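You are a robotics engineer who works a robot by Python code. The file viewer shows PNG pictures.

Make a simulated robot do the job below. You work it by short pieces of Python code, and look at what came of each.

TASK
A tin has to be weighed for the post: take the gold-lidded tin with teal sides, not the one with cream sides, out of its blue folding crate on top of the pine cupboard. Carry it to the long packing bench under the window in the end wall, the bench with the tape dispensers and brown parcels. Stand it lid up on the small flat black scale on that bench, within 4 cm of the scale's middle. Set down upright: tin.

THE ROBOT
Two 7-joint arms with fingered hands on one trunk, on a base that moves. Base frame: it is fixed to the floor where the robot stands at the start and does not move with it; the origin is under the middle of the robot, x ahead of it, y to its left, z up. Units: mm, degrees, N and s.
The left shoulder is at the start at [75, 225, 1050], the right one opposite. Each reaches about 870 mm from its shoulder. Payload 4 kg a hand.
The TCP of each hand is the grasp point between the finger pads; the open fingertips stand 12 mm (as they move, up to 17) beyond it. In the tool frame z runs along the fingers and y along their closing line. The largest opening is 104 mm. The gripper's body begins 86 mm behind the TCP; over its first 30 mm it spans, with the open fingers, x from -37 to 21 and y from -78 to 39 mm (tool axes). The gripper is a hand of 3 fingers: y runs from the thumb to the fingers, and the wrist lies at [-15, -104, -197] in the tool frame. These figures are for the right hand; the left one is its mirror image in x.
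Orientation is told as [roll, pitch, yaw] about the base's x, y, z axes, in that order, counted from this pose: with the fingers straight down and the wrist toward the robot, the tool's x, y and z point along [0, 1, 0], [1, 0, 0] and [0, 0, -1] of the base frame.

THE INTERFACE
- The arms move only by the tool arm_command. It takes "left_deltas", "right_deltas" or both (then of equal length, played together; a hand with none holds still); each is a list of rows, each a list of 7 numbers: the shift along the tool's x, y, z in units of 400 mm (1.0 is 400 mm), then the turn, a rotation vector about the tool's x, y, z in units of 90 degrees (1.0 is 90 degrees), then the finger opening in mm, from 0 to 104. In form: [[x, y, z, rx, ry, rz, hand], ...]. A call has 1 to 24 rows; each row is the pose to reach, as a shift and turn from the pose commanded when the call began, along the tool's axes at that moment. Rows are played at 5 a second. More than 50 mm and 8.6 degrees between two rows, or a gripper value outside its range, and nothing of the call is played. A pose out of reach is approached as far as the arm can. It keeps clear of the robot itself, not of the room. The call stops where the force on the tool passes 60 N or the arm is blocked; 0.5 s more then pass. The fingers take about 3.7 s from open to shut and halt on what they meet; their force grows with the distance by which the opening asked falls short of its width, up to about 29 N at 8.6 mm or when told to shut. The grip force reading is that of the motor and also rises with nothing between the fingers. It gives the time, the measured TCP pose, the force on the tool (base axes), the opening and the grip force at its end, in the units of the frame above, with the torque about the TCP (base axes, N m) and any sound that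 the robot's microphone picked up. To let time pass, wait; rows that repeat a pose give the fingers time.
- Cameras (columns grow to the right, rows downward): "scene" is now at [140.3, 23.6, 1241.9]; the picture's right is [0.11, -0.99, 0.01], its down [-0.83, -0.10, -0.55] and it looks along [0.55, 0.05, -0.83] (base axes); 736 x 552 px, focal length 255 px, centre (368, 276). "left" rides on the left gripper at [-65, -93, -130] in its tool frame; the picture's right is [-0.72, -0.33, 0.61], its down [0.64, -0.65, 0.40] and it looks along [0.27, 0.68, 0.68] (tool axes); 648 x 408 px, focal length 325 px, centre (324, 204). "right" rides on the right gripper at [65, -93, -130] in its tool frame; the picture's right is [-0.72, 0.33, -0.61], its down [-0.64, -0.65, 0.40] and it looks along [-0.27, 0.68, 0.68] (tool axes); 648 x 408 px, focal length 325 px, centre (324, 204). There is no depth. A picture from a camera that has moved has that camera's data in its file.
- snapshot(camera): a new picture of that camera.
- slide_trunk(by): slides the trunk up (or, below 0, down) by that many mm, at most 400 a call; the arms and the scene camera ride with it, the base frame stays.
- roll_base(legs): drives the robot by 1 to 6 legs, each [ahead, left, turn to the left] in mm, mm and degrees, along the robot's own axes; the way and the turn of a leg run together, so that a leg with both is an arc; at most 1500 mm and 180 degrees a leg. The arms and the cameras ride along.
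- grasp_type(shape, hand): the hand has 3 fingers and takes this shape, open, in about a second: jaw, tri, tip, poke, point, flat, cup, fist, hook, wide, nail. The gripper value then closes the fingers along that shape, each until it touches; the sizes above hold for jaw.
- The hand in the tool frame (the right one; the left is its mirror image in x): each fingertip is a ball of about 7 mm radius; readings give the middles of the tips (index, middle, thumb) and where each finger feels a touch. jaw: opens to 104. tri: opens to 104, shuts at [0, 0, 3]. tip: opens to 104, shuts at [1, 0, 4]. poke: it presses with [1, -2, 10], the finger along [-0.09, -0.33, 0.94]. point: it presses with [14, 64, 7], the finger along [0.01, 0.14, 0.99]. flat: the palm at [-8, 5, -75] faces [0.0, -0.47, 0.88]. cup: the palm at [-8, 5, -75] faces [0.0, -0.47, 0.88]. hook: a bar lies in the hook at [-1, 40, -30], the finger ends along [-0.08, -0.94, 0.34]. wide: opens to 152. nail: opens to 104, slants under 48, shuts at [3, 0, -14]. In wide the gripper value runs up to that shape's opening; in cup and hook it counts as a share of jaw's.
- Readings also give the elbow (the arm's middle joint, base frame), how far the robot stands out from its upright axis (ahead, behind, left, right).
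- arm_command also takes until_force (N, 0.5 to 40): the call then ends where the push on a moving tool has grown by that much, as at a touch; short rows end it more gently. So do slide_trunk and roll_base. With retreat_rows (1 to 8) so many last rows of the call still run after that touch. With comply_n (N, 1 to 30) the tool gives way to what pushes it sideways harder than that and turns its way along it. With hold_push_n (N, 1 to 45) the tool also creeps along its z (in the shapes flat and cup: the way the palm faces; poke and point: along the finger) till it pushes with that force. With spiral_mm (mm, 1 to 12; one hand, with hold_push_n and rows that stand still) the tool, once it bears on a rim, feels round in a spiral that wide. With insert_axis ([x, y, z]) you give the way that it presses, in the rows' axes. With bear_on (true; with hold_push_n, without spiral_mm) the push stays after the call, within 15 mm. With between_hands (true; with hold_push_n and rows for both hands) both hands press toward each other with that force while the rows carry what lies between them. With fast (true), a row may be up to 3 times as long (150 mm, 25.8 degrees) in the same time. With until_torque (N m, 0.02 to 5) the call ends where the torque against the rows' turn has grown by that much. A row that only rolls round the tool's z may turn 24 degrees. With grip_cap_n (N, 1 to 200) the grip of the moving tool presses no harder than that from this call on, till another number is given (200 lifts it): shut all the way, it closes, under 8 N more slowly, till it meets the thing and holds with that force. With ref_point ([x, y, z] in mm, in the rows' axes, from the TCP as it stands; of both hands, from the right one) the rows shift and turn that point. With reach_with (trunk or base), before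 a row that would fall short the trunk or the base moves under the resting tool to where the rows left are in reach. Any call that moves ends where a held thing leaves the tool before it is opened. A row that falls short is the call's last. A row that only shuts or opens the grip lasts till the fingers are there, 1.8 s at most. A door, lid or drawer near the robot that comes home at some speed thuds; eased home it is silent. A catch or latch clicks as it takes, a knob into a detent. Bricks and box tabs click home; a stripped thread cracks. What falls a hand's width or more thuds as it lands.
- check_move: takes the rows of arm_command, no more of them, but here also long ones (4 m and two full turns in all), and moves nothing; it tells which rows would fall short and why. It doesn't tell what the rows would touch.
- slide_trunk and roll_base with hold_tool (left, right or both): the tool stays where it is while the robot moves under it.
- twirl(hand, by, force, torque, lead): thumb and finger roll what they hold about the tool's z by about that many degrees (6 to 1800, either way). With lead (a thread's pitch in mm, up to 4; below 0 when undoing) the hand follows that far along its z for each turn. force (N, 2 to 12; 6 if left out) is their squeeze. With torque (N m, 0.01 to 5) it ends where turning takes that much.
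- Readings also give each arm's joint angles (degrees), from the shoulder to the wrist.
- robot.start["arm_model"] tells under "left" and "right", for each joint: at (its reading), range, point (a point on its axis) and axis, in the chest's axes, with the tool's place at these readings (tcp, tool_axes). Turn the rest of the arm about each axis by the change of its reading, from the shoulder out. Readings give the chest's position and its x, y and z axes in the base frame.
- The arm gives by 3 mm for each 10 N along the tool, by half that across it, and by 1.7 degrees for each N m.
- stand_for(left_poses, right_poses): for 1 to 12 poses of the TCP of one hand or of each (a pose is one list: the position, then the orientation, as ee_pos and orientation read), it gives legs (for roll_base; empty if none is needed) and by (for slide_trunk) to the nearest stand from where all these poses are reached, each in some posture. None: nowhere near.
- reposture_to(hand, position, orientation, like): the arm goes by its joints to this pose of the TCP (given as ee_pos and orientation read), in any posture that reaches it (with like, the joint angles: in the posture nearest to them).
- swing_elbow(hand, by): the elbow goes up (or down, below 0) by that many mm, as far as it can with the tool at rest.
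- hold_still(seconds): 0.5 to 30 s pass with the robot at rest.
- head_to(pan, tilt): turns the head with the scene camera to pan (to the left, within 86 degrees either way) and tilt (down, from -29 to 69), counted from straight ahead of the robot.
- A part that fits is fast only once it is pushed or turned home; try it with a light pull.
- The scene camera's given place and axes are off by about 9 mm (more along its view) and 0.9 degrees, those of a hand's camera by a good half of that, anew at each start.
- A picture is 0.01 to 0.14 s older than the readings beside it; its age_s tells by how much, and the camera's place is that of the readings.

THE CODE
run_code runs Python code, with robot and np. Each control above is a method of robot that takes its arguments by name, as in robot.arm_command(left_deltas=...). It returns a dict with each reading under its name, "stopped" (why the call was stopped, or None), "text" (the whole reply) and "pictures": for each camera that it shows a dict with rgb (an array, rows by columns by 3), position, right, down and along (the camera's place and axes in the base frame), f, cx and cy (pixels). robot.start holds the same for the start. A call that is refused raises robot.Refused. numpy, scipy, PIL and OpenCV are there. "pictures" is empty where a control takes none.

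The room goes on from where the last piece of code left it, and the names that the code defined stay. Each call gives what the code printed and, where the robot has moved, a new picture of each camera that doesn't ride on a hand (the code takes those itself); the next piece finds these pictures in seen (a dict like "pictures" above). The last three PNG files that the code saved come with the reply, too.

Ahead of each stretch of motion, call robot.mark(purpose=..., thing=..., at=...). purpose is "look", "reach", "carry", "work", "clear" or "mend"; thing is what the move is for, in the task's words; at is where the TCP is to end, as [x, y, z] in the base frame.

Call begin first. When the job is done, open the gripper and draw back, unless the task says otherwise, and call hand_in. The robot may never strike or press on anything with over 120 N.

Request:
begin()

```text
The code runs in /workdir/runs/start0.
time: 0.0
left_ee_pos: [437.6, 388.3, 1021.2]
left_orientation: [0.1, 0.1, 0.1]
left_force: [-0.6, -0.1, -0.6]
left_torque: [-0.01, 0.0, 0.0]
left_grip_width: 103.6
left_grip_force: 0.1
left_shape: jaw
left_fingertips: [[-5.9, 58.1, 3.3], [11.3, 58.8, 3.9], [0.1, -59.0, 2.2]]
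left_joint angles: [14.6, 76.4, 28.8, 126.5, 80.2, -102.6, 32.6]
left_elbow: [139.9, 533.5, 999.5]
right_ee_pos: [509.9, 12.7, 963.6]
right_orientation: [-0.1, 0.0, -0.1]
right_force: [-0.4, 0.6, -0.4]
right_torque: [-0.03, 0.01, 0.06]
right_grip_width: 103.5
right_grip_force: 0.0
right_shape: jaw
right_fingertips: [[6.3, 58.0, 3.3], [-11.2, 59.3, 4.3], [-0.4, -59.2, 1.6]]
right_joint angles: [90.8, 45.2, -64.0, 119.1, -114.7, 96.1, -89.9]
right_elbow: [387.5, -333.7, 1123.3]
trunk travel left (down, up): [-465.0, 475.0]
robot x, y, heading: [-3.2, -0.7, 0.2]
stands out: [585.0, 321.0, 624.0, 382.0]
chest position: [9.0, 12.9, 1054.5]
chest axes: [[1.0, -0.0001, -0.0099], [0.0, 0.9999, -0.012], [0.0099, 0.012, 0.9999]]
head pan, tilt: [6.4, 55.8]
at 0 s; pictures: scene
```

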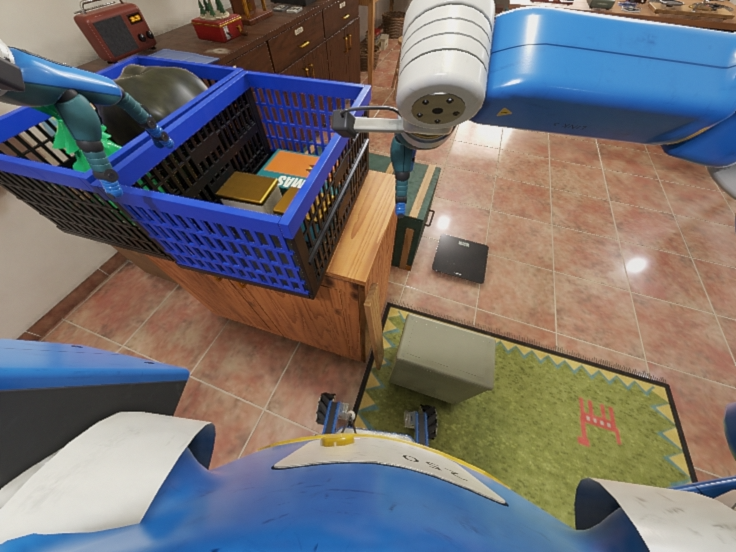

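```python
from PIL import Image
import os, json
print(robot.start.keys())
def save(p,name,scale=1):
    im=Image.fromarray(np.asarray(p['rgb']).astype(np.uint8))
    if scale!=1: im=im.resize((int(im.width*scale),int(im.height*scale)),Image.LANCZOS)
    im.save(name)
P={}
for c in ['scene','left','right']:
    r=robot.snapshot(camera=c)
    p=r['pictures'][c]; P[c+'0']=p
    print(c,{k:v for k,v in p.items() if k!='rgb'})
    save(p,c+'0.png',2)
print(robot.start['arm_model'])
```

```text
dict_keys(['stopped', 'text', 'time', 'left_ee_pos', 'left_orientation', 'left_force', 'left_torque', 'left_grip_width', 'left_grip_force', 'left_shape', 'left_fingertips', 'left_joint angles', 'left_elbow', 'right_ee_pos', 'right_orientation', 'right_force', 'right_torque', 'right_grip_width', 'right_grip_force', 'right_shape', 'right_fingertips', 'right_joint angles', 'right_elbow', 'trunk travel left (down, up)', 'robot x, y, heading', 'stands out', 'chest position', 'chest axes', 'head pan, tilt', 'pictures', 'arm_model'])
scene {'position': array([ 140.3,   23.6, 1241.9]), 'right': array([ 0.1109, -0.9938,  0.0109]), 'down': array([-0.8272, -0.0984, -0.5533]), 'along': array([ 0.5509,  0.0524, -0.8329]), 'f': 255.4, 'cx': 368.0, 'cy': 276.0, 'age_s': 0.039}
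left {'position': array([ 346. ,  325.9, 1149.5]), 'right': array([-0.327 , -0.7199, -0.6122]), 'down': array([-0.6537,  0.6402, -0.4036]), 'along': array([ 0.6825,  0.2681, -0.6799]), 'f': 325.3, 'cx': 324.0, 'cy': 204.0, 'age_s': 0.029}
right {'position': array([ 418.1,   77.5, 1094.1]), 'right': array([ 0.3268, -0.7166,  0.6162]), 'down': array([-0.6511, -0.6433, -0.4028]), 'along': array([ 0.685 , -0.2696, -0.6769]), 'f': 325.3, 'cx': 324.0, 'cy': 204.0, 'age_s': 0.054}
{'left': {'at': [14.64, 76.43, 28.85, 126.46, 80.25, -102.58, 32.56], 'range': [[-66.0, 170.0], [-23.0, 147.0], [-147.0, 147.0], [2.0, 144.0], [-164.0, 164.0], [-115.0, 115.0], [-172.0, 172.0]], 'point': [[59.6, 142.4, -2.3], [64.8, 212.2, -0.8], [77.4, 305.3, -20.5], [128.9, 523.8, -46.3], [197.8, 492.6, 28.9], [309.7, 374.9, 173.7], [343.6, 376.0, 130.4]], 'axis': [[0.003, -0.9517, -0.307], [0.9651, -0.0776, 0.25], [-0.1313, -0.9698, 0.2058], [0.6641, -0.2401, -0.7081], [-0.514, 0.5411, -0.6656], [-0.4226, -0.835, -0.3524], [-0.6165, -0.0201, 0.7871]], 'slides': [False, False, False, False, False, False, False], 'tcp': [417.8, 364.7, -21.9], 'tool_axes': [[-0.0013, 0.9997, 0.0245], [0.9998, 0.0009, 0.0186], [0.0186, 0.0245, -0.9995]]}, 'right': {'at': [90.79, 45.2, -63.99, 119.14, -114.74, 96.12, -89.91], 'range': [[-66.0, 170.0], [-23.0, 147.0], [-147.0, 147.0], [2.0, 144.0], [-164.0, 164.0], [-115.0, 115.0], [-172.0, 172.0]], 'point': [[59.7, -167.6, -6.0], [80.2, -231.6, 13.4], [164.8, -274.5, 28.2], [374.6, -348.0, 68.8], [396.8, -245.1, 86.5], [382.1, -29.2, 109.1], [416.0, -28.2, 65.8]], 'axis': [[-0.0028, -0.9588, 0.284], [0.0233, -0.284, -0.9586], [0.8813, -0.4468, 0.1538], [-0.2279, -0.1168, 0.9667], [-0.0676, 0.9923, 0.1039], [-0.7868, 0.011, -0.6171], [0.6172, 0.017, -0.7866]], 'slides':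 [False, False, False, False, False, False, False], 'tcp': [490.3, -9.9, -85.7], 'tool_axes': [[-0.0006, 0.9998, 0.0212], [0.9998, 0.0002, 0.0194], [0.0194, 0.0212, -0.9996]]}}
at 0 s; pictures: scene0.png, left0.png, right0.png
```

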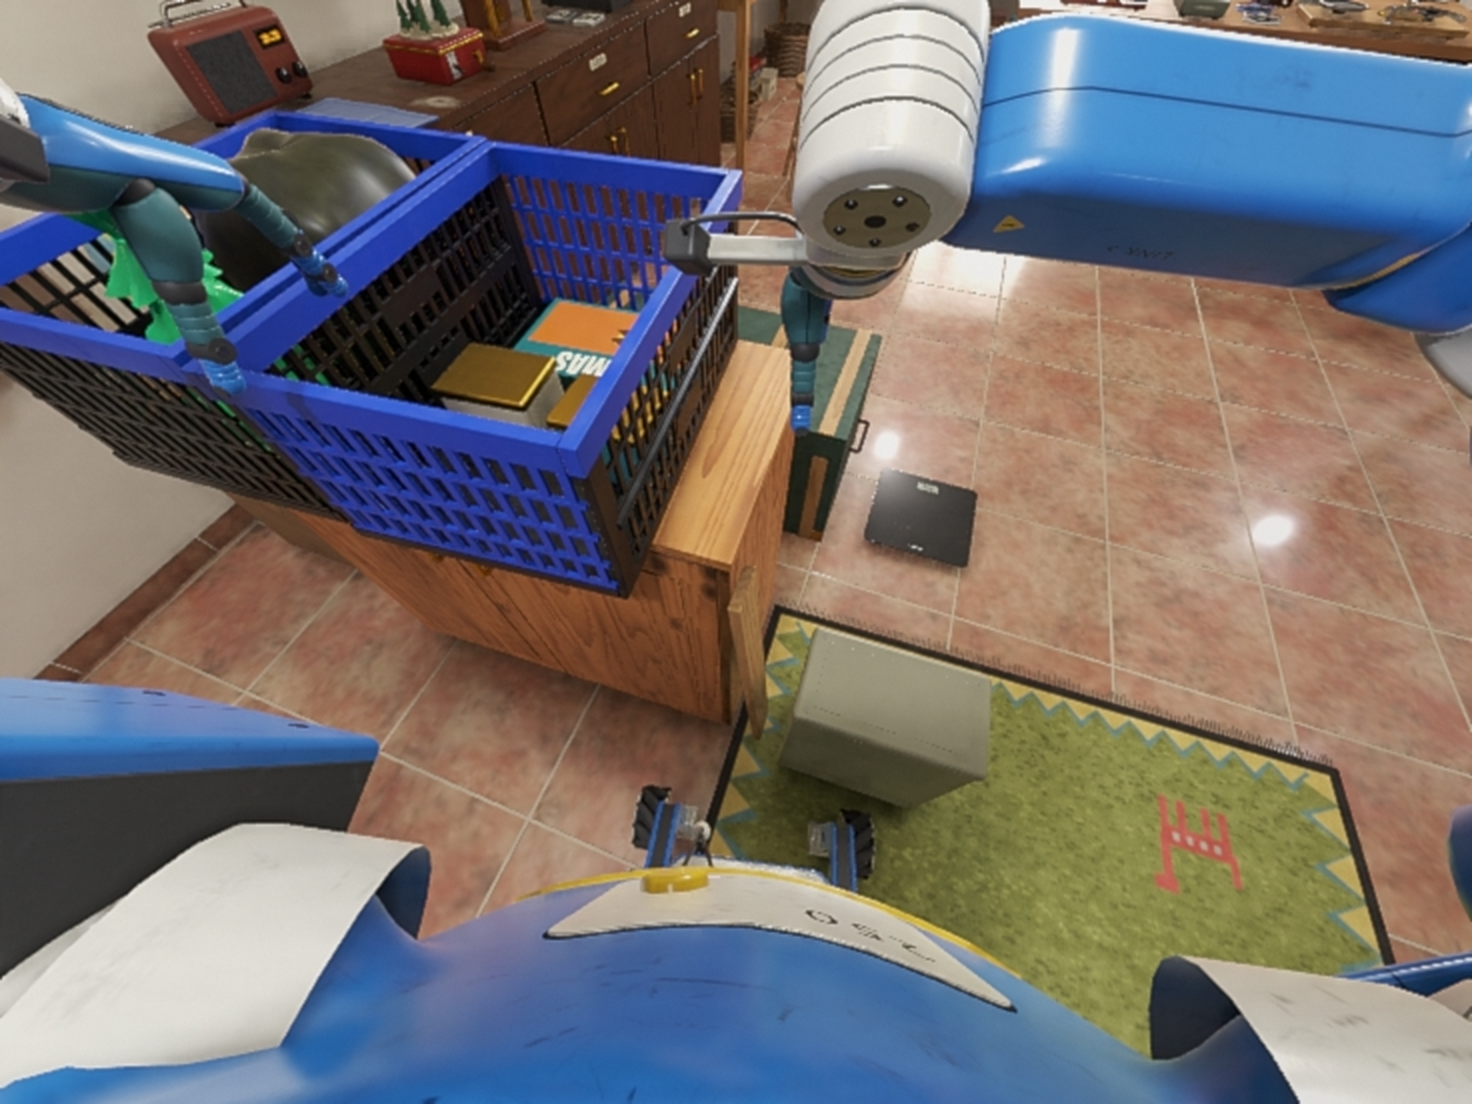

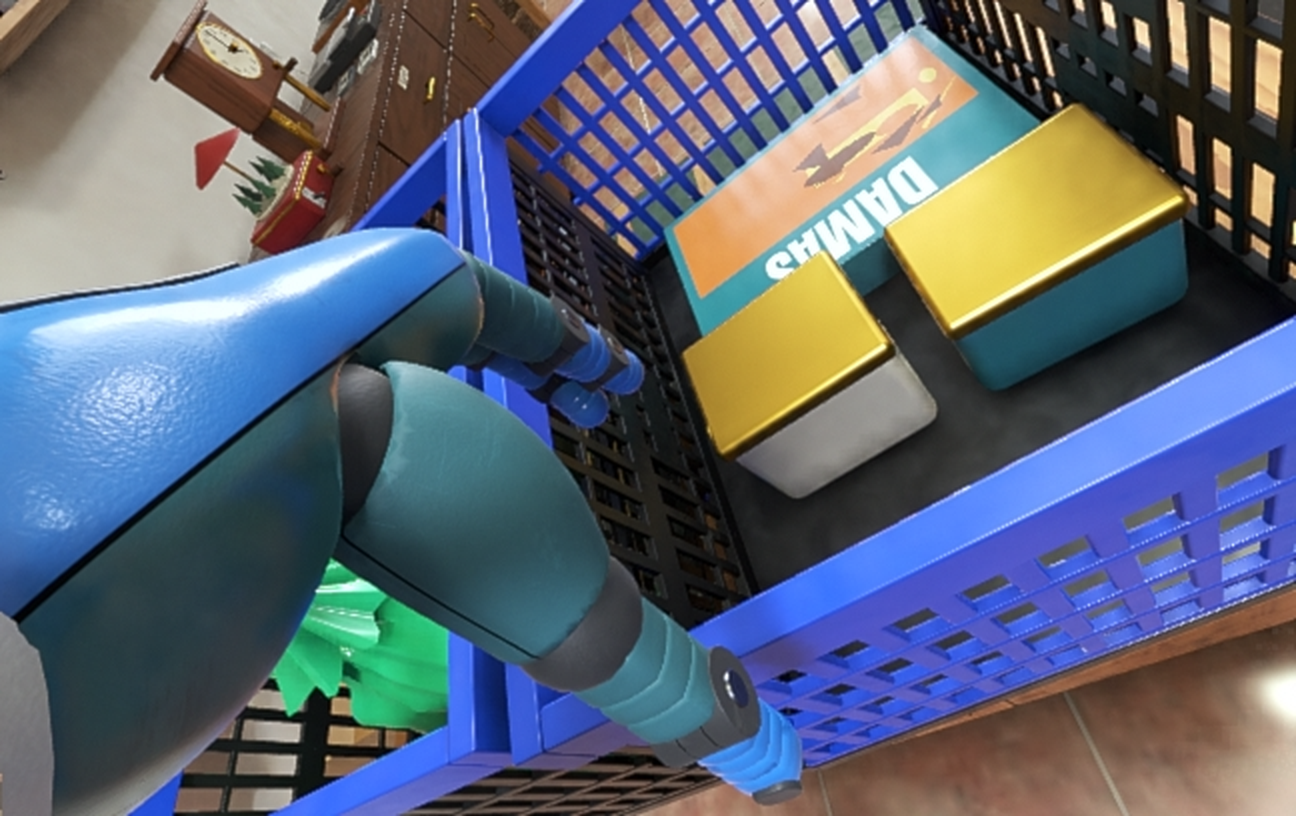

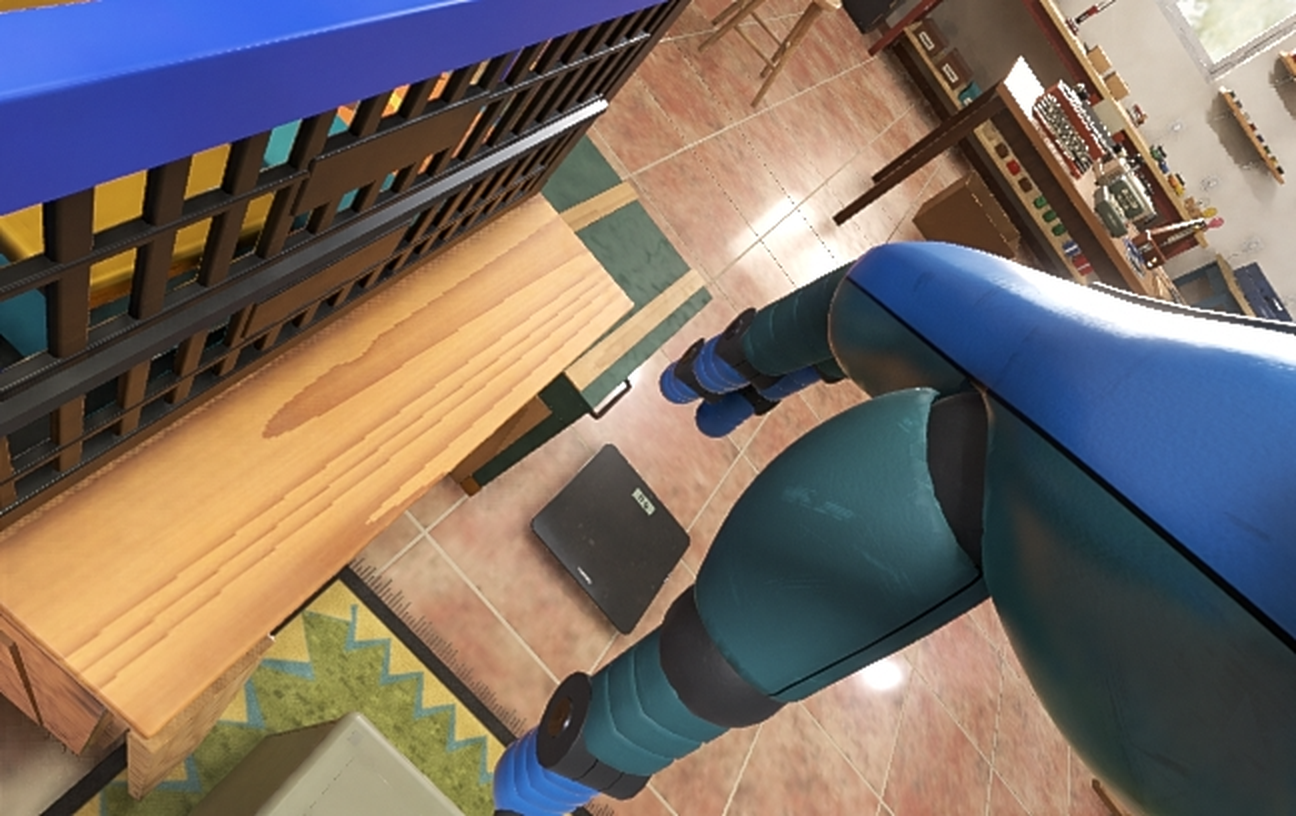

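```python
from PIL import ImageDraw
def crop(p,box,name,s=6,grid=10):
    im=Image.fromarray(np.asarray(p['rgb']).astype(np.uint8)).crop(box)
    im=im.resize((im.width*s,im.height*s),Image.BICUBIC)
    d=ImageDraw.Draw(im)
    x0,y0,x1,y1=box
    for x in range((x0//grid+1)*grid,x1,grid):
        d.line([((x-x0)*s,0),((x-x0)*s,8)],fill=(255,255,0))
        if x%(2*grid)==0: d.text(((x-x0)*s-8,10),str(x),fill=(255,255,0))
    for y in range((y0//grid+1)*grid,y1,grid):
        d.line([(0,(y-y0)*s),(8,(y-y0)*s)],fill=(255,255,0))
        if y%(2*grid)==0: d.text((10,(y-y0)*s-5),str(y),fill=(255,255,0))
    im.save(name)
crop(P['scene0'],(90,50,410,310),'a.png',5)
crop(P['left0'],(320,0,648,280),'b.png',5)
```

```text
at 0 s; pictures: a.png, b.png
```

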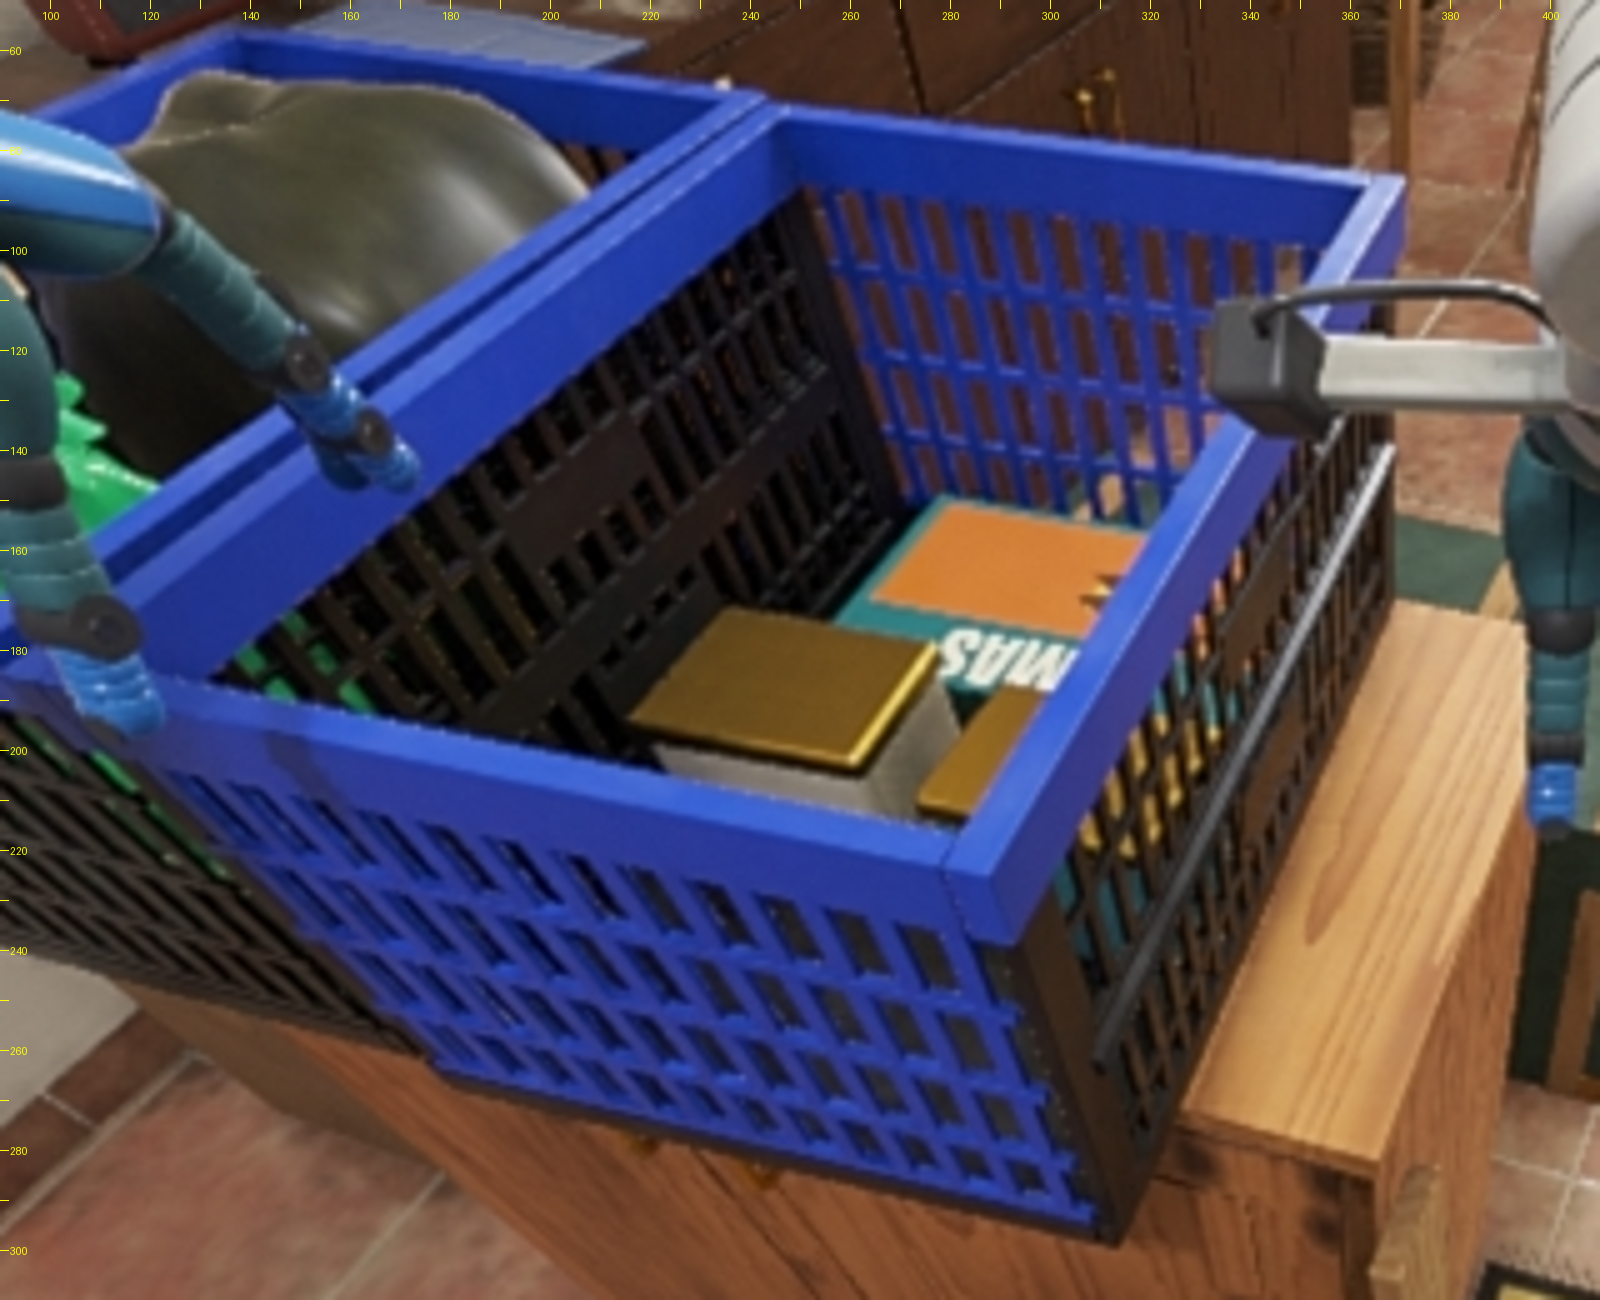

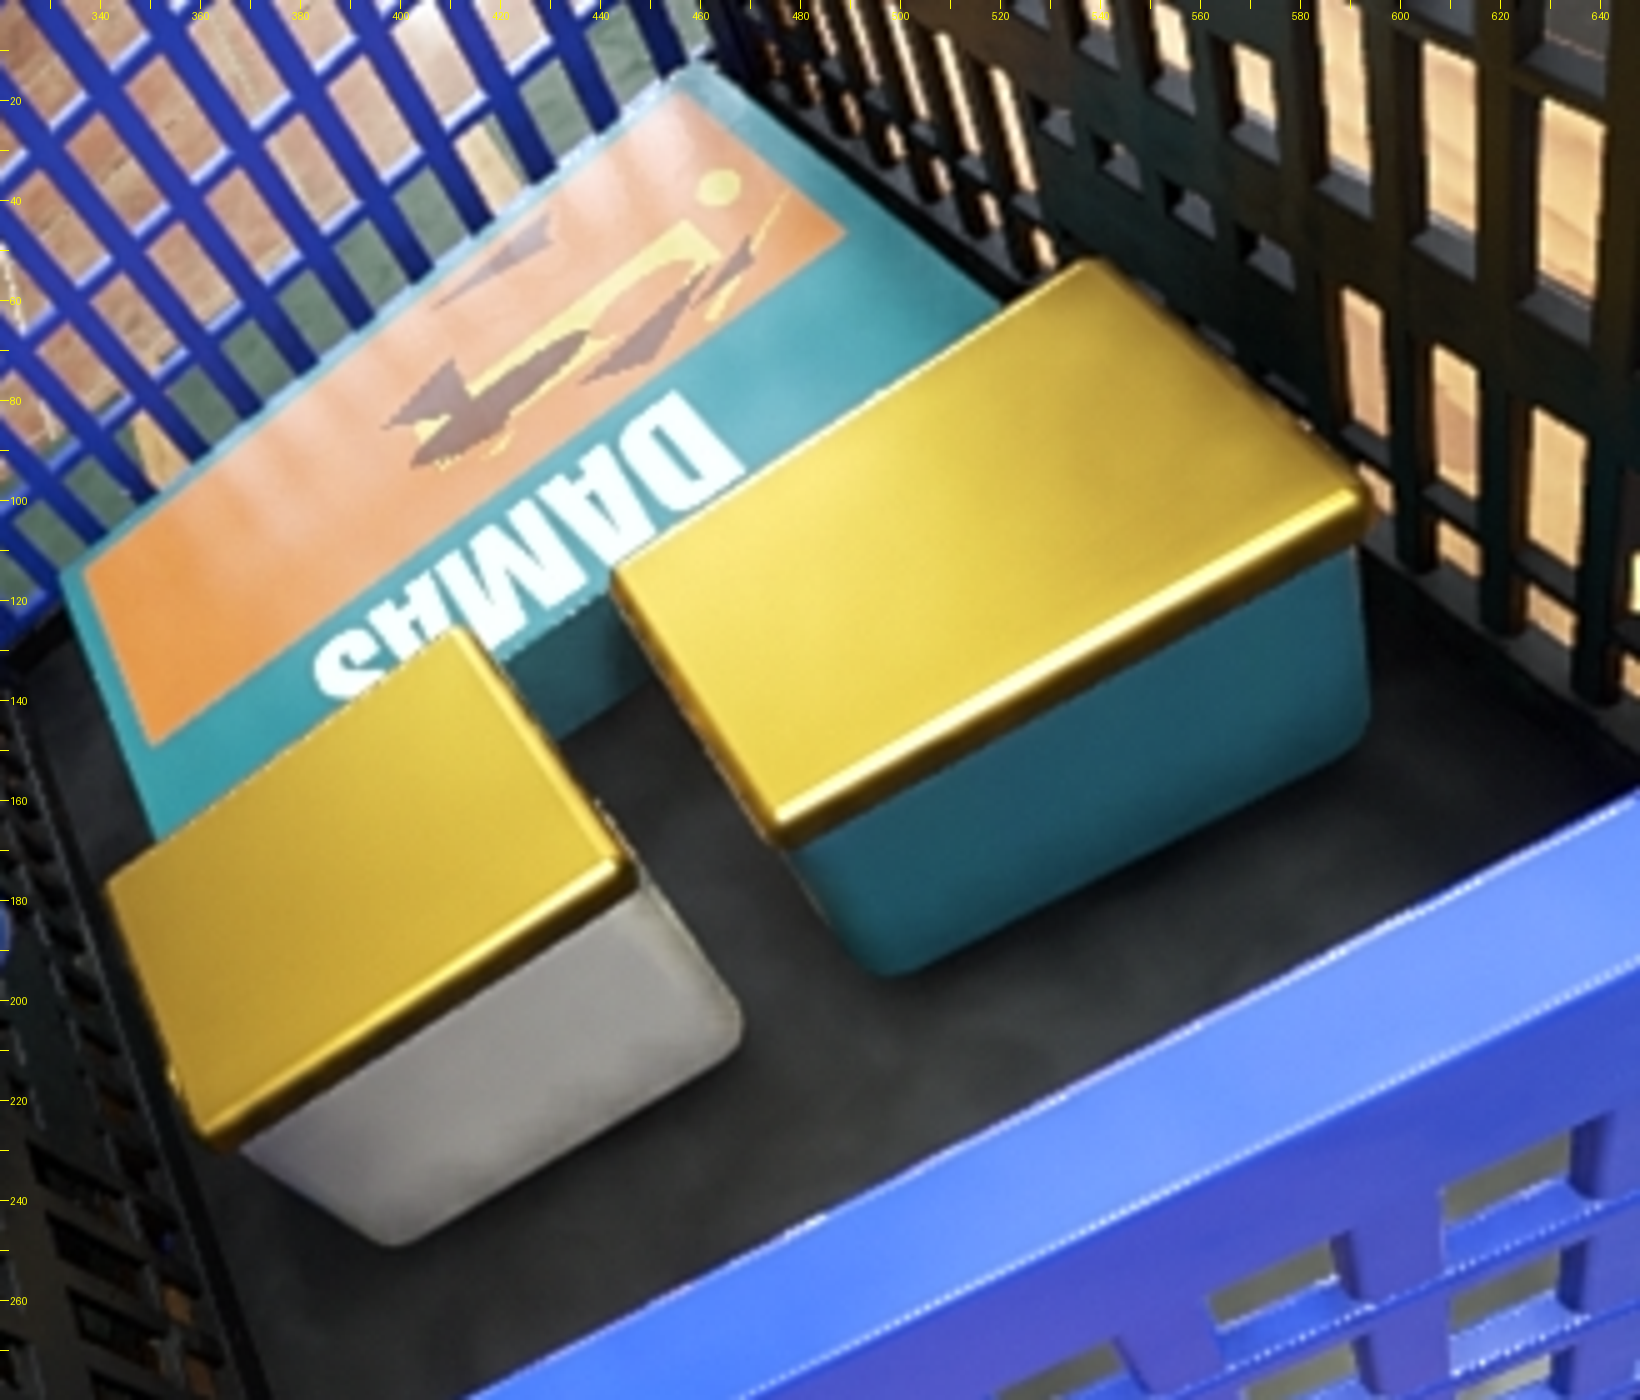

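```python
def ray(p,u,v):
    d=np.array(p['along'])+np.array(p['right'])*(u-p['cx'])/p['f']+np.array(p['down'])*(v-p['cy'])/p['f']
    return np.array(p['position'],float),d/np.linalg.norm(d)
def tri(*obs):
    A=np.zeros((3,3));b=np.zeros(3);rs=[]
    for p,u,v in obs:
        o,d=ray(p,u,v);M=np.eye(3)-np.outer(d,d);A+=M;b+=M@o;rs.append((o,M))
    x=np.linalg.solve(A,b)
    return x.round(1),[round(float(np.linalg.norm(M@(x-o))),1) for o,M in rs]
def onz(p,u,v,z):
    o,d=ray(p,u,v);return (o+d*(z-o[2])/d[2]).round(1)
def proj(p,x):
    d=np.array(x,float)-p['position'];z=d@p['along']
    return np.array([p['cx']+p['f']*(d@p['right'])/z,p['cy']+p['f']*(d@p['down'])/z])
S=P['scene0'];L=P['left0'];R=P['right0']
sa=lambda x,y:(S,90+x/5,50+y/5)
lb=lambda x,y:(L,320+x/5,y/5)
print('cream FL',tri(sa(727,607),lb(105,885)))
print('cream FR',tri(sa(940,643),lb(458,622)))
print('cream NR',tri(sa(857,764),lb(622,865)))
print('cream NL',tri(sa(628,718),lb(205,1138)))
print('teal NL',tri(sa(918,805),lb(778,828)))
print('teal FL',tri(sa(1005,688),lb(612,572)))
print('orange FL',tri(sa(953,503),lb(83,570)))
print('orange NL',tri(sa(870,598),lb(153,746)))
print('crate FL inner top',tri(sa(785,118),(L,478/2,112/2)))
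print('cupb NR',tri(sa(1378,1163),(R,143/2,735/2)))
print('cupb FR',tri(sa(1535,622),(R,634/2,305/2)))
```

```text
cream FL (array([653.9, 400.9, 861.8]), [2.0, 2.0])
cream FR (array([643.8, 292.9, 858.2]), [2.4, 2.4])
cream NR (array([559.2, 305.1, 856. ]), [2.0, 2.0])
cream NL (array([567.5, 410.7, 863.9]), [2.0, 2.0])
teal NL (array([549.8, 277.7, 844.3]), [1.6, 1.6])
teal FL (array([632. , 260.3, 846.4]), [0.9, 0.9])
orange FL (array([844. , 362.3, 806.2]), [2.7, 2.7])
orange NL (array([742.5, 377.7, 809.6]), [2.2, 2.2])
crate FL inner top (array([878.6, 408.4, 983.8]), [2.3, 2.3])
cupb NR (array([445.3,  63. , 751.2]), [5.3, 5.3])
cupb FR (array([774. ,   8.3, 808.2]), [0.4, 0.4])
at 0 s; pictures: none, as the robot has not moved
```

```python
for z in (840,846,852):
    cs=[onz(*lb(*q),z) for q in [(778,828),(612,572),(1088,256),(1364,492)]]
    print(z,cs,np.mean(cs,0),[np.linalg.norm(cs[i]-cs[(i+1)%4]).round(1) for i in range(4)])
    print([np.degrees(np.arctan2(*(cs[(i+1)%4]-cs[i])[[1,0]])).round(1) for i in range(4)])
for z in (750,760,770,780):
    print(z,'teal bottom',onz(*lb(885,978),z),onz(*lb(1368,728),z),'cream',onz(*lb(392,1248),z),onz(*lb(742,1045),z))
for z in (975,985,995):
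    print(z,'rim scene', [onz(*sa(*q),z) for q in [(988,873),(1403,177),(785,103),(30,655)]])
    print('  inner', [onz(*sa(*q),z) for q in [(948,843),(1365,187),(785,118),(115,660)]])
    print('  left near inner',onz(*lb(470,1398),z),onz(*lb(1638,795),z),'outer',onz(*lb(740,1398),z),onz(*lb(1638,958),z))
for z in (750,760,770):
    print(z,'crate bottom',onz(*sa(1115,1248),z),onz(*sa(440,1075),z),'cupb',onz(*sa(1378,1163),z),onz(*sa(1535,622),z),onz(R,143/2,735/2,z),onz(R,634/2,305/2,z))
crop(R,(0,0,360,300),'c.png',4)
```

```text
840 [array([550.8, 277.7, 840. ]), array([636.7, 259.3, 840. ]), array([614.8, 150.6, 840. ]), array([529.3, 169. , 840. ])] [582.9  214.15 840.  ] [np.float64(87.8), np.float64(110.9), np.float64(87.5), np.float64(110.8)]
[np.float64(-12.1), np.float64(-101.4), np.float64(167.9), np.float64(78.8)]
846 [array([546.9, 278.6, 846. ]), array([631.1, 260.6, 846. ]), array([609.5, 154. , 846. ]), array([525.7, 172.1, 846. ])] [578.3   216.325 846.   ] [np.float64(86.1), np.float64(108.8), np.float64(85.7), np.float64(108.6)]
[np.float64(-12.1), np.float64(-101.5), np.float64(167.8), np.float64(78.7)]
852 [array([542.9, 279.5, 852. ]), array([625.5, 261.9, 852. ]), array([604.3, 157.4, 852. ]), array([522.1, 175.1, 852. ])] [573.7   218.475 852.   ] [np.float64(84.5), np.float64(106.6), np.float64(84.1), np.float64(106.5)]
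[np.float64(-12.0), np.float64(-101.5), np.float64(167.8), np.float64(78.7)]
750 teal bottom [557.  273.2 750. ] [535.5 167.  750. ] cream [581.2 414.  750. ] [565.9 308.5 750. ]
760 teal bottom [551.7 274.5 760. ] [530.8 171.  760. ] cream [575.3 411.8 760. ] [560.4 309.  760. ]
770 teal bottom [546.4 275.8 770. ] [526.  174.9 770. ] cream [569.4 409.5 770. ] [554.9 309.4 770. ]
780 teal bottom [541.1 277.1 780. ] [521.3 178.9 780. ] cream [563.6 407.3 780. ] [549.4 309.8 780. ]
975 rim scene [array([391.5, 165.4, 975. ]), array([883.6,  97.2, 975. ]), array([930.4, 432.6, 975. ]), array([449.7, 503.1, 975. ])]
  inner [array([402. , 180.4, 975. ]), array([869.3, 114.5, 975. ]), array([911. , 425.2, 975. ]), array([450.8, 474.3, 975. ])]
  left near inner [427.4 366.2 975. ] [409.3 250.  975. ] outer [410.4 342.3 975. ] [398.4 261.2 975. ]
985 rim scene [array([382.1, 160. , 985. ]), array([855.8,  94.4, 985. ]), array([900.8, 417.3, 985. ]), array([438.1, 485.1, 985. ])]
  inner [array([392.2, 174.5, 985. ]), array([842. , 111.1, 985. ]), array([882.2, 410.1, 985. ]), array([439.1, 457.4, 985. ])]
  left near inner [422.8 363.9 985. ] [405.7 254.3 985. ] outer [406.8 341.4 985. ] [395.4 264.9 985. ]
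995 rim scene [array([372.7, 154.7, 995. ]), array([827.9,  91.6, 995. ]), array([871.2, 402. , 995. ]), array([426.5, 467.1, 995. ])]
  inner [array([382.4, 168.7, 995. ]), array([814.7, 107.7, 995. ]), array([853.3, 395.1, 995. ]), array([427.5, 440.5, 995. ])]
  left near inner [418.1 361.6 995. ] [402.1 258.7 995. ] outer [403.1 340.4 995. ] [392.4 268.6 995. ]
750 crate bottom [390.4 166.4 750. ] [443.7 502.7 750. ] cupb [447.1  58.  750. ] [858.2   6.5 750. ] [444.5  68.2 750. ] [847.2  -6.2 750. ]
760 crate bottom [385.3 163.5 760. ] [437.5 493.  760. ] cupb [440.9  57.3 760. ] [843.6   6.8 760. ] [443.7  68.5 760. ] [834.7  -3.8 760. ]
770 crate bottom [380.2 160.6 770. ] [431.4 483.2 770. ] cupb [434.6  56.6 770. ] [829.    7.2 770. ] [442.9  68.7 770. ] [822.2  -1.3 770. ]
at 0 s; pictures: c.png
```

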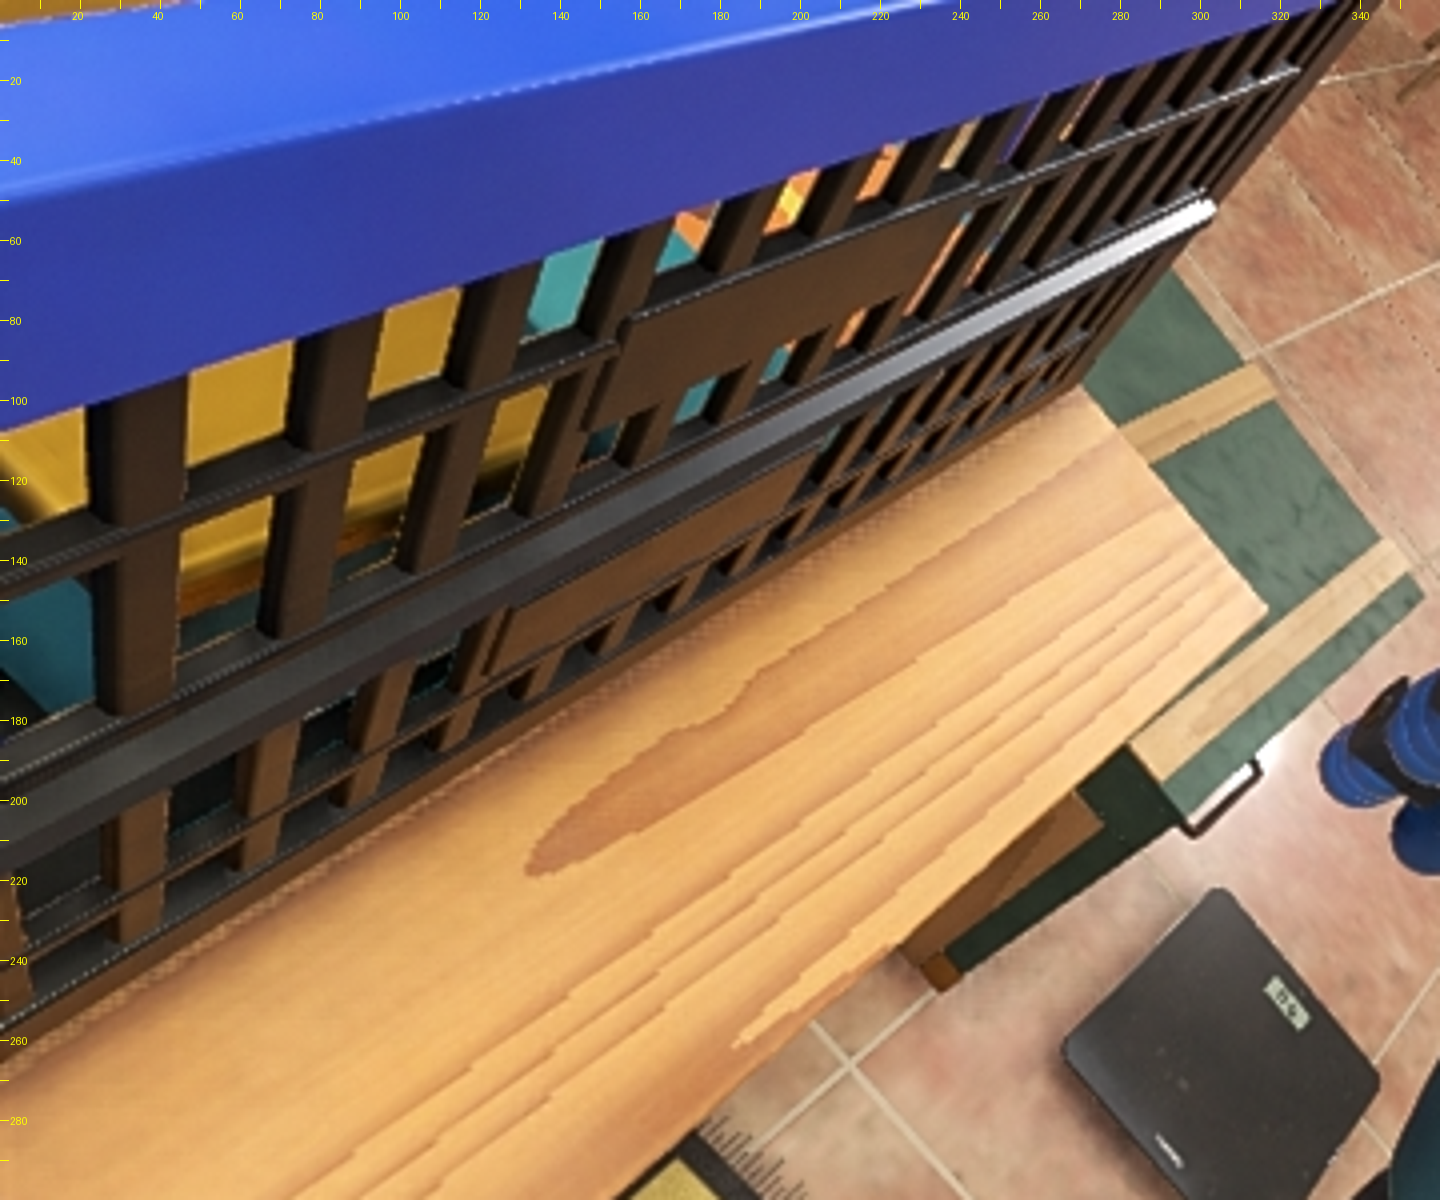

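```python
from scipy.spatial.transform import Rotation as Rot
R0=np.array([[0,1,0],[1,0,0],[0,0,-1]],float).T
def Rof(o): return Rot.from_euler('xyz',o,degrees=True).as_matrix()@R0
def oof(Rm): return Rot.from_matrix(Rm@R0.T).as_euler('xyz',degrees=True)
st=robot.start
pl=np.array(st['left_ee_pos']);Rl=Rof(st['left_orientation'])
for n,a,b in [('pip',(308,365),(570,328)),('dip',(372,433),(617,350)),('tip',(398,468),(625,373)),('thumb ip',(98,625),(733,688)),('thumb tip',(128,705),(768,765))]:
    x,e=tri(sa(*a),(L,b[0]/2,b[1]/2));print(n,(Rl.T@(x-pl)).round(1),e)
for t in st['left_fingertips']:
    w=pl+Rl@np.array(t);print(proj(S,w),proj(L,w))
pr=np.array(st['right_ee_pos']);Rr=Rof(st['right_orientation'])
for t in st['right_fingertips']:
    w=pr+Rr@np.array(t);print(proj(S,w),proj(R,w))
crop(S,(0,20,220,220),'a.png',6)
print(robot.stand_for(left_poses=[[578,216,816,-15,0,-11.7],[578,230,1100,-15,0,-11.7]]))
print(robot.stand_for(right_poses=[[578,216,816,0,0,-11.7],[578,230,1100,0,0,-11.7]]))
```

```text
pip [-14.1  51.3 -31.6] [2.1, 2.1]
dip [-15.1  57.   -9.8] [1.7, 1.7]
tip [-7.6 65.5  6.4] [1.8, 1.8]
thumb ip [ -9.3 -49.3 -18.1] [0.1, 0.1]
thumb tip [ -0.6 -55.6   3.3] [2.3, 2.3]
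[164.50671765 145.32431737] [309.73820366 190.69405388]
[154.5971901  144.66722888] [291.33497875 207.58929642]
[110.71010405 192.57975025] [385.80008554 385.64399457]
[394.65019903 168.6817505 ] [337.23262706 194.75309223]
[404.13084935 169.47240165] [355.52984466 211.38027656]
[394.89971328 212.2088666 ] [263.37811999 389.82846807]
{'stopped': None, 'text': 'legs: []\nby: 0.0', 'legs': [], 'by': 0.0, 'pictures': {}}
{'stopped': None, 'text': 'legs: [[0.0, 150.0, 0.0]]\nby: 100.0', 'legs': [[0.0, 150.0, 0.0]], 'by': 100.0, 'pictures': {}}
at 0 s; pictures: scene, a.png
```

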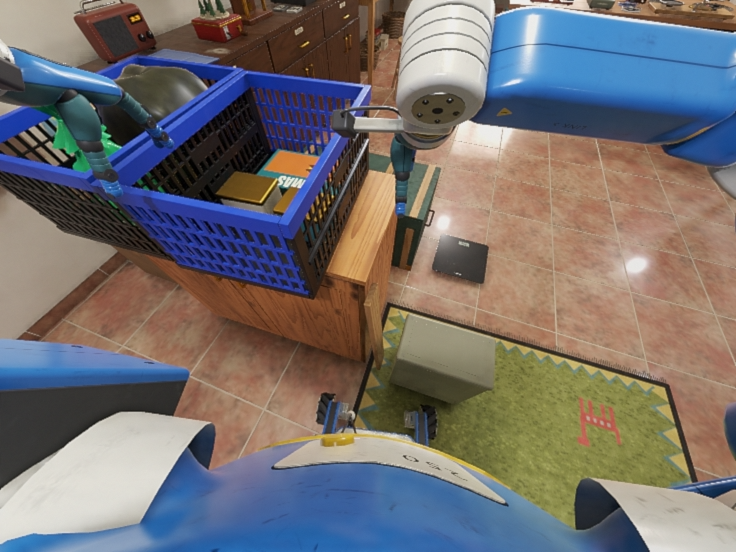

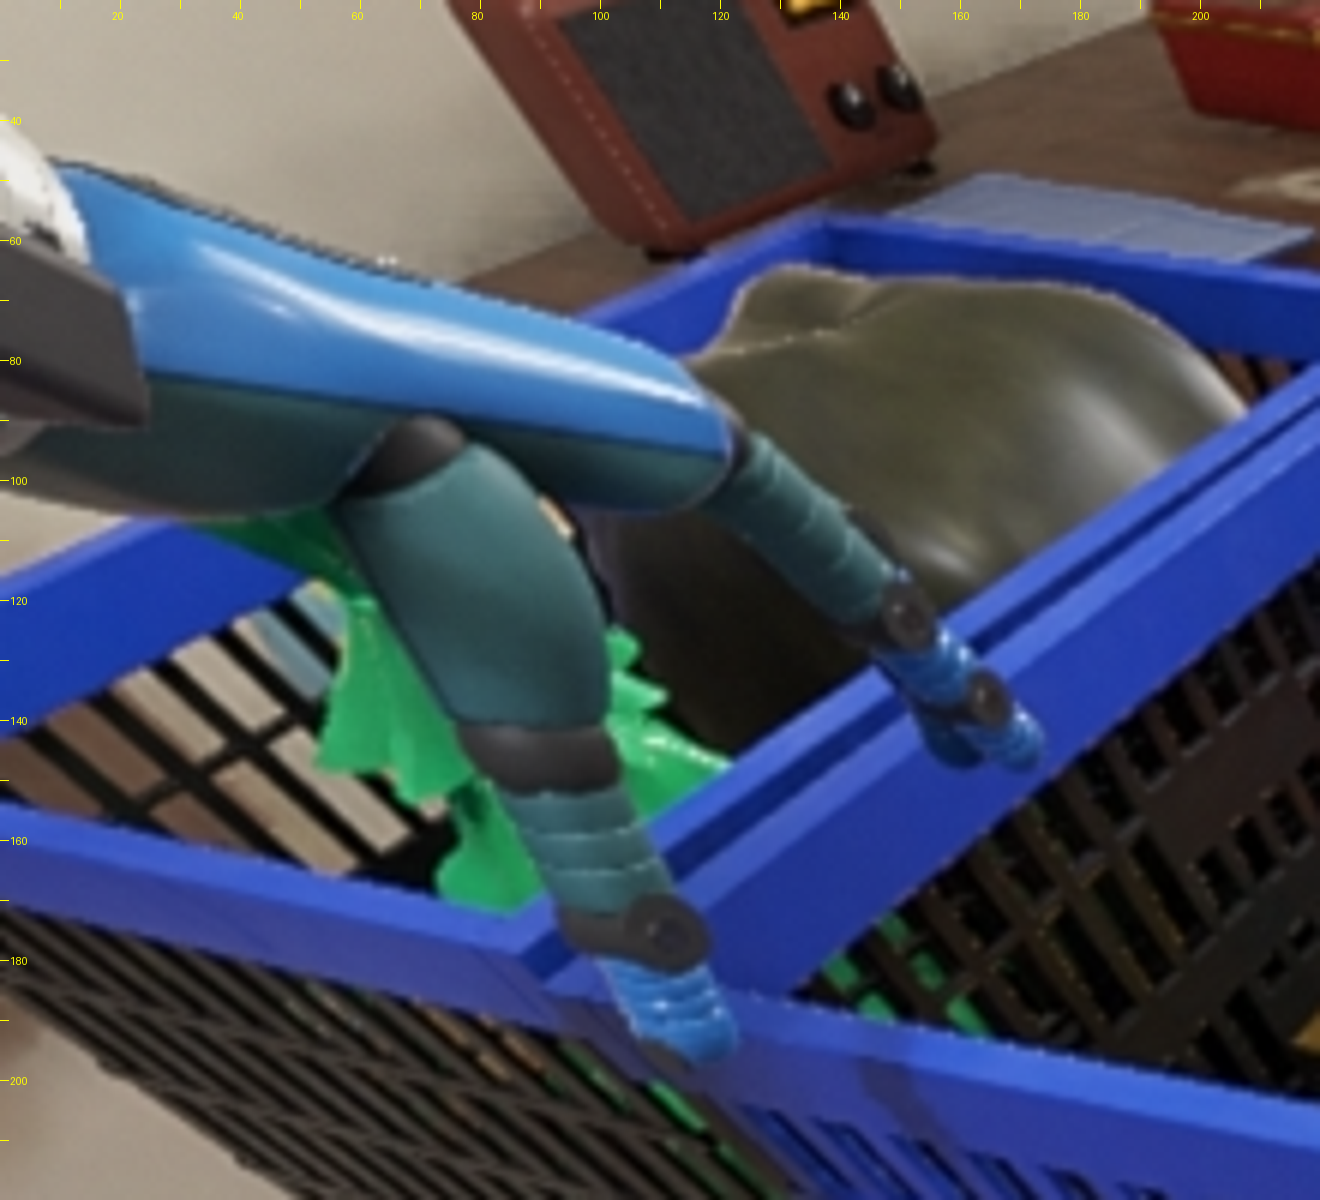

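```python
robot.mark(purpose="reach",thing="gold-lidded tin with teal sides",at=[578,216,828])
r=robot.slide_trunk(by=260,hold_tool='both')
print(r['text'])
last=r
def snap(c,name=None,scale=2):
    p=robot.snapshot(camera=c)['pictures'][c]
    if name: P[name]=p; save(p,name+'.png',scale)
    return p
S1=snap('scene','scene1');L1=snap('left','left1')
```

```text
time: 4.4
left_ee_pos: [438.4, 389.2, 1019.3]
left_orientation: [0.0, 0.1, 0.1]
left_force: [-0.4, 0.0, 0.8]
left_torque: [0.01, -0.01, 0.02]
left_grip_width: 103.6
left_grip_force: 0.0
left_shape: jaw
left_fingertips: [[-5.9, 58.1, 3.3], [11.3, 58.8, 3.9], [0.1, -59.0, 2.2]]
left_joint angles: [-13.9, 51.9, 14.0, 131.3, 45.5, -76.5, 20.9]
left_elbow: [28.1, 479.5, 1117.1]
right_ee_pos: [508.2, 13.0, 962.4]
right_orientation: [-0.1, 0.1, -0.1]
right_force: [0.7, -0.3, -0.5]
right_torque: [-0.01, 0.03, 0.02]
right_grip_width: 103.9
right_grip_force: 0.0
right_shape: jaw
right_fingertips: [[6.3, 58.0, 3.3], [-11.2, 59.3, 4.3], [-0.4, -59.2, 1.6]]
right_joint angles: [69.8, 36.3, -87.0, 113.4, -147.9, 81.2, -79.1]
right_elbow: [381.0, -324.6, 1241.5]
trunk travel left (down, up): [-725.0, 215.0]
robot x, y, heading: [-3.2, -0.7, 0.2]
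stands out: [585.0, 321.0, 572.0, 376.0]
chest position: [12.4, 15.0, 1311.8]
chest axes: [[1.0, -0.0002, -0.0096], [0.0001, 0.9999, -0.0119], [0.0096, 0.0119, 0.9999]]
head pan, tilt: [6.4, 55.8]
at 4 s; pictures: scene, scene1.png, left1.png
```

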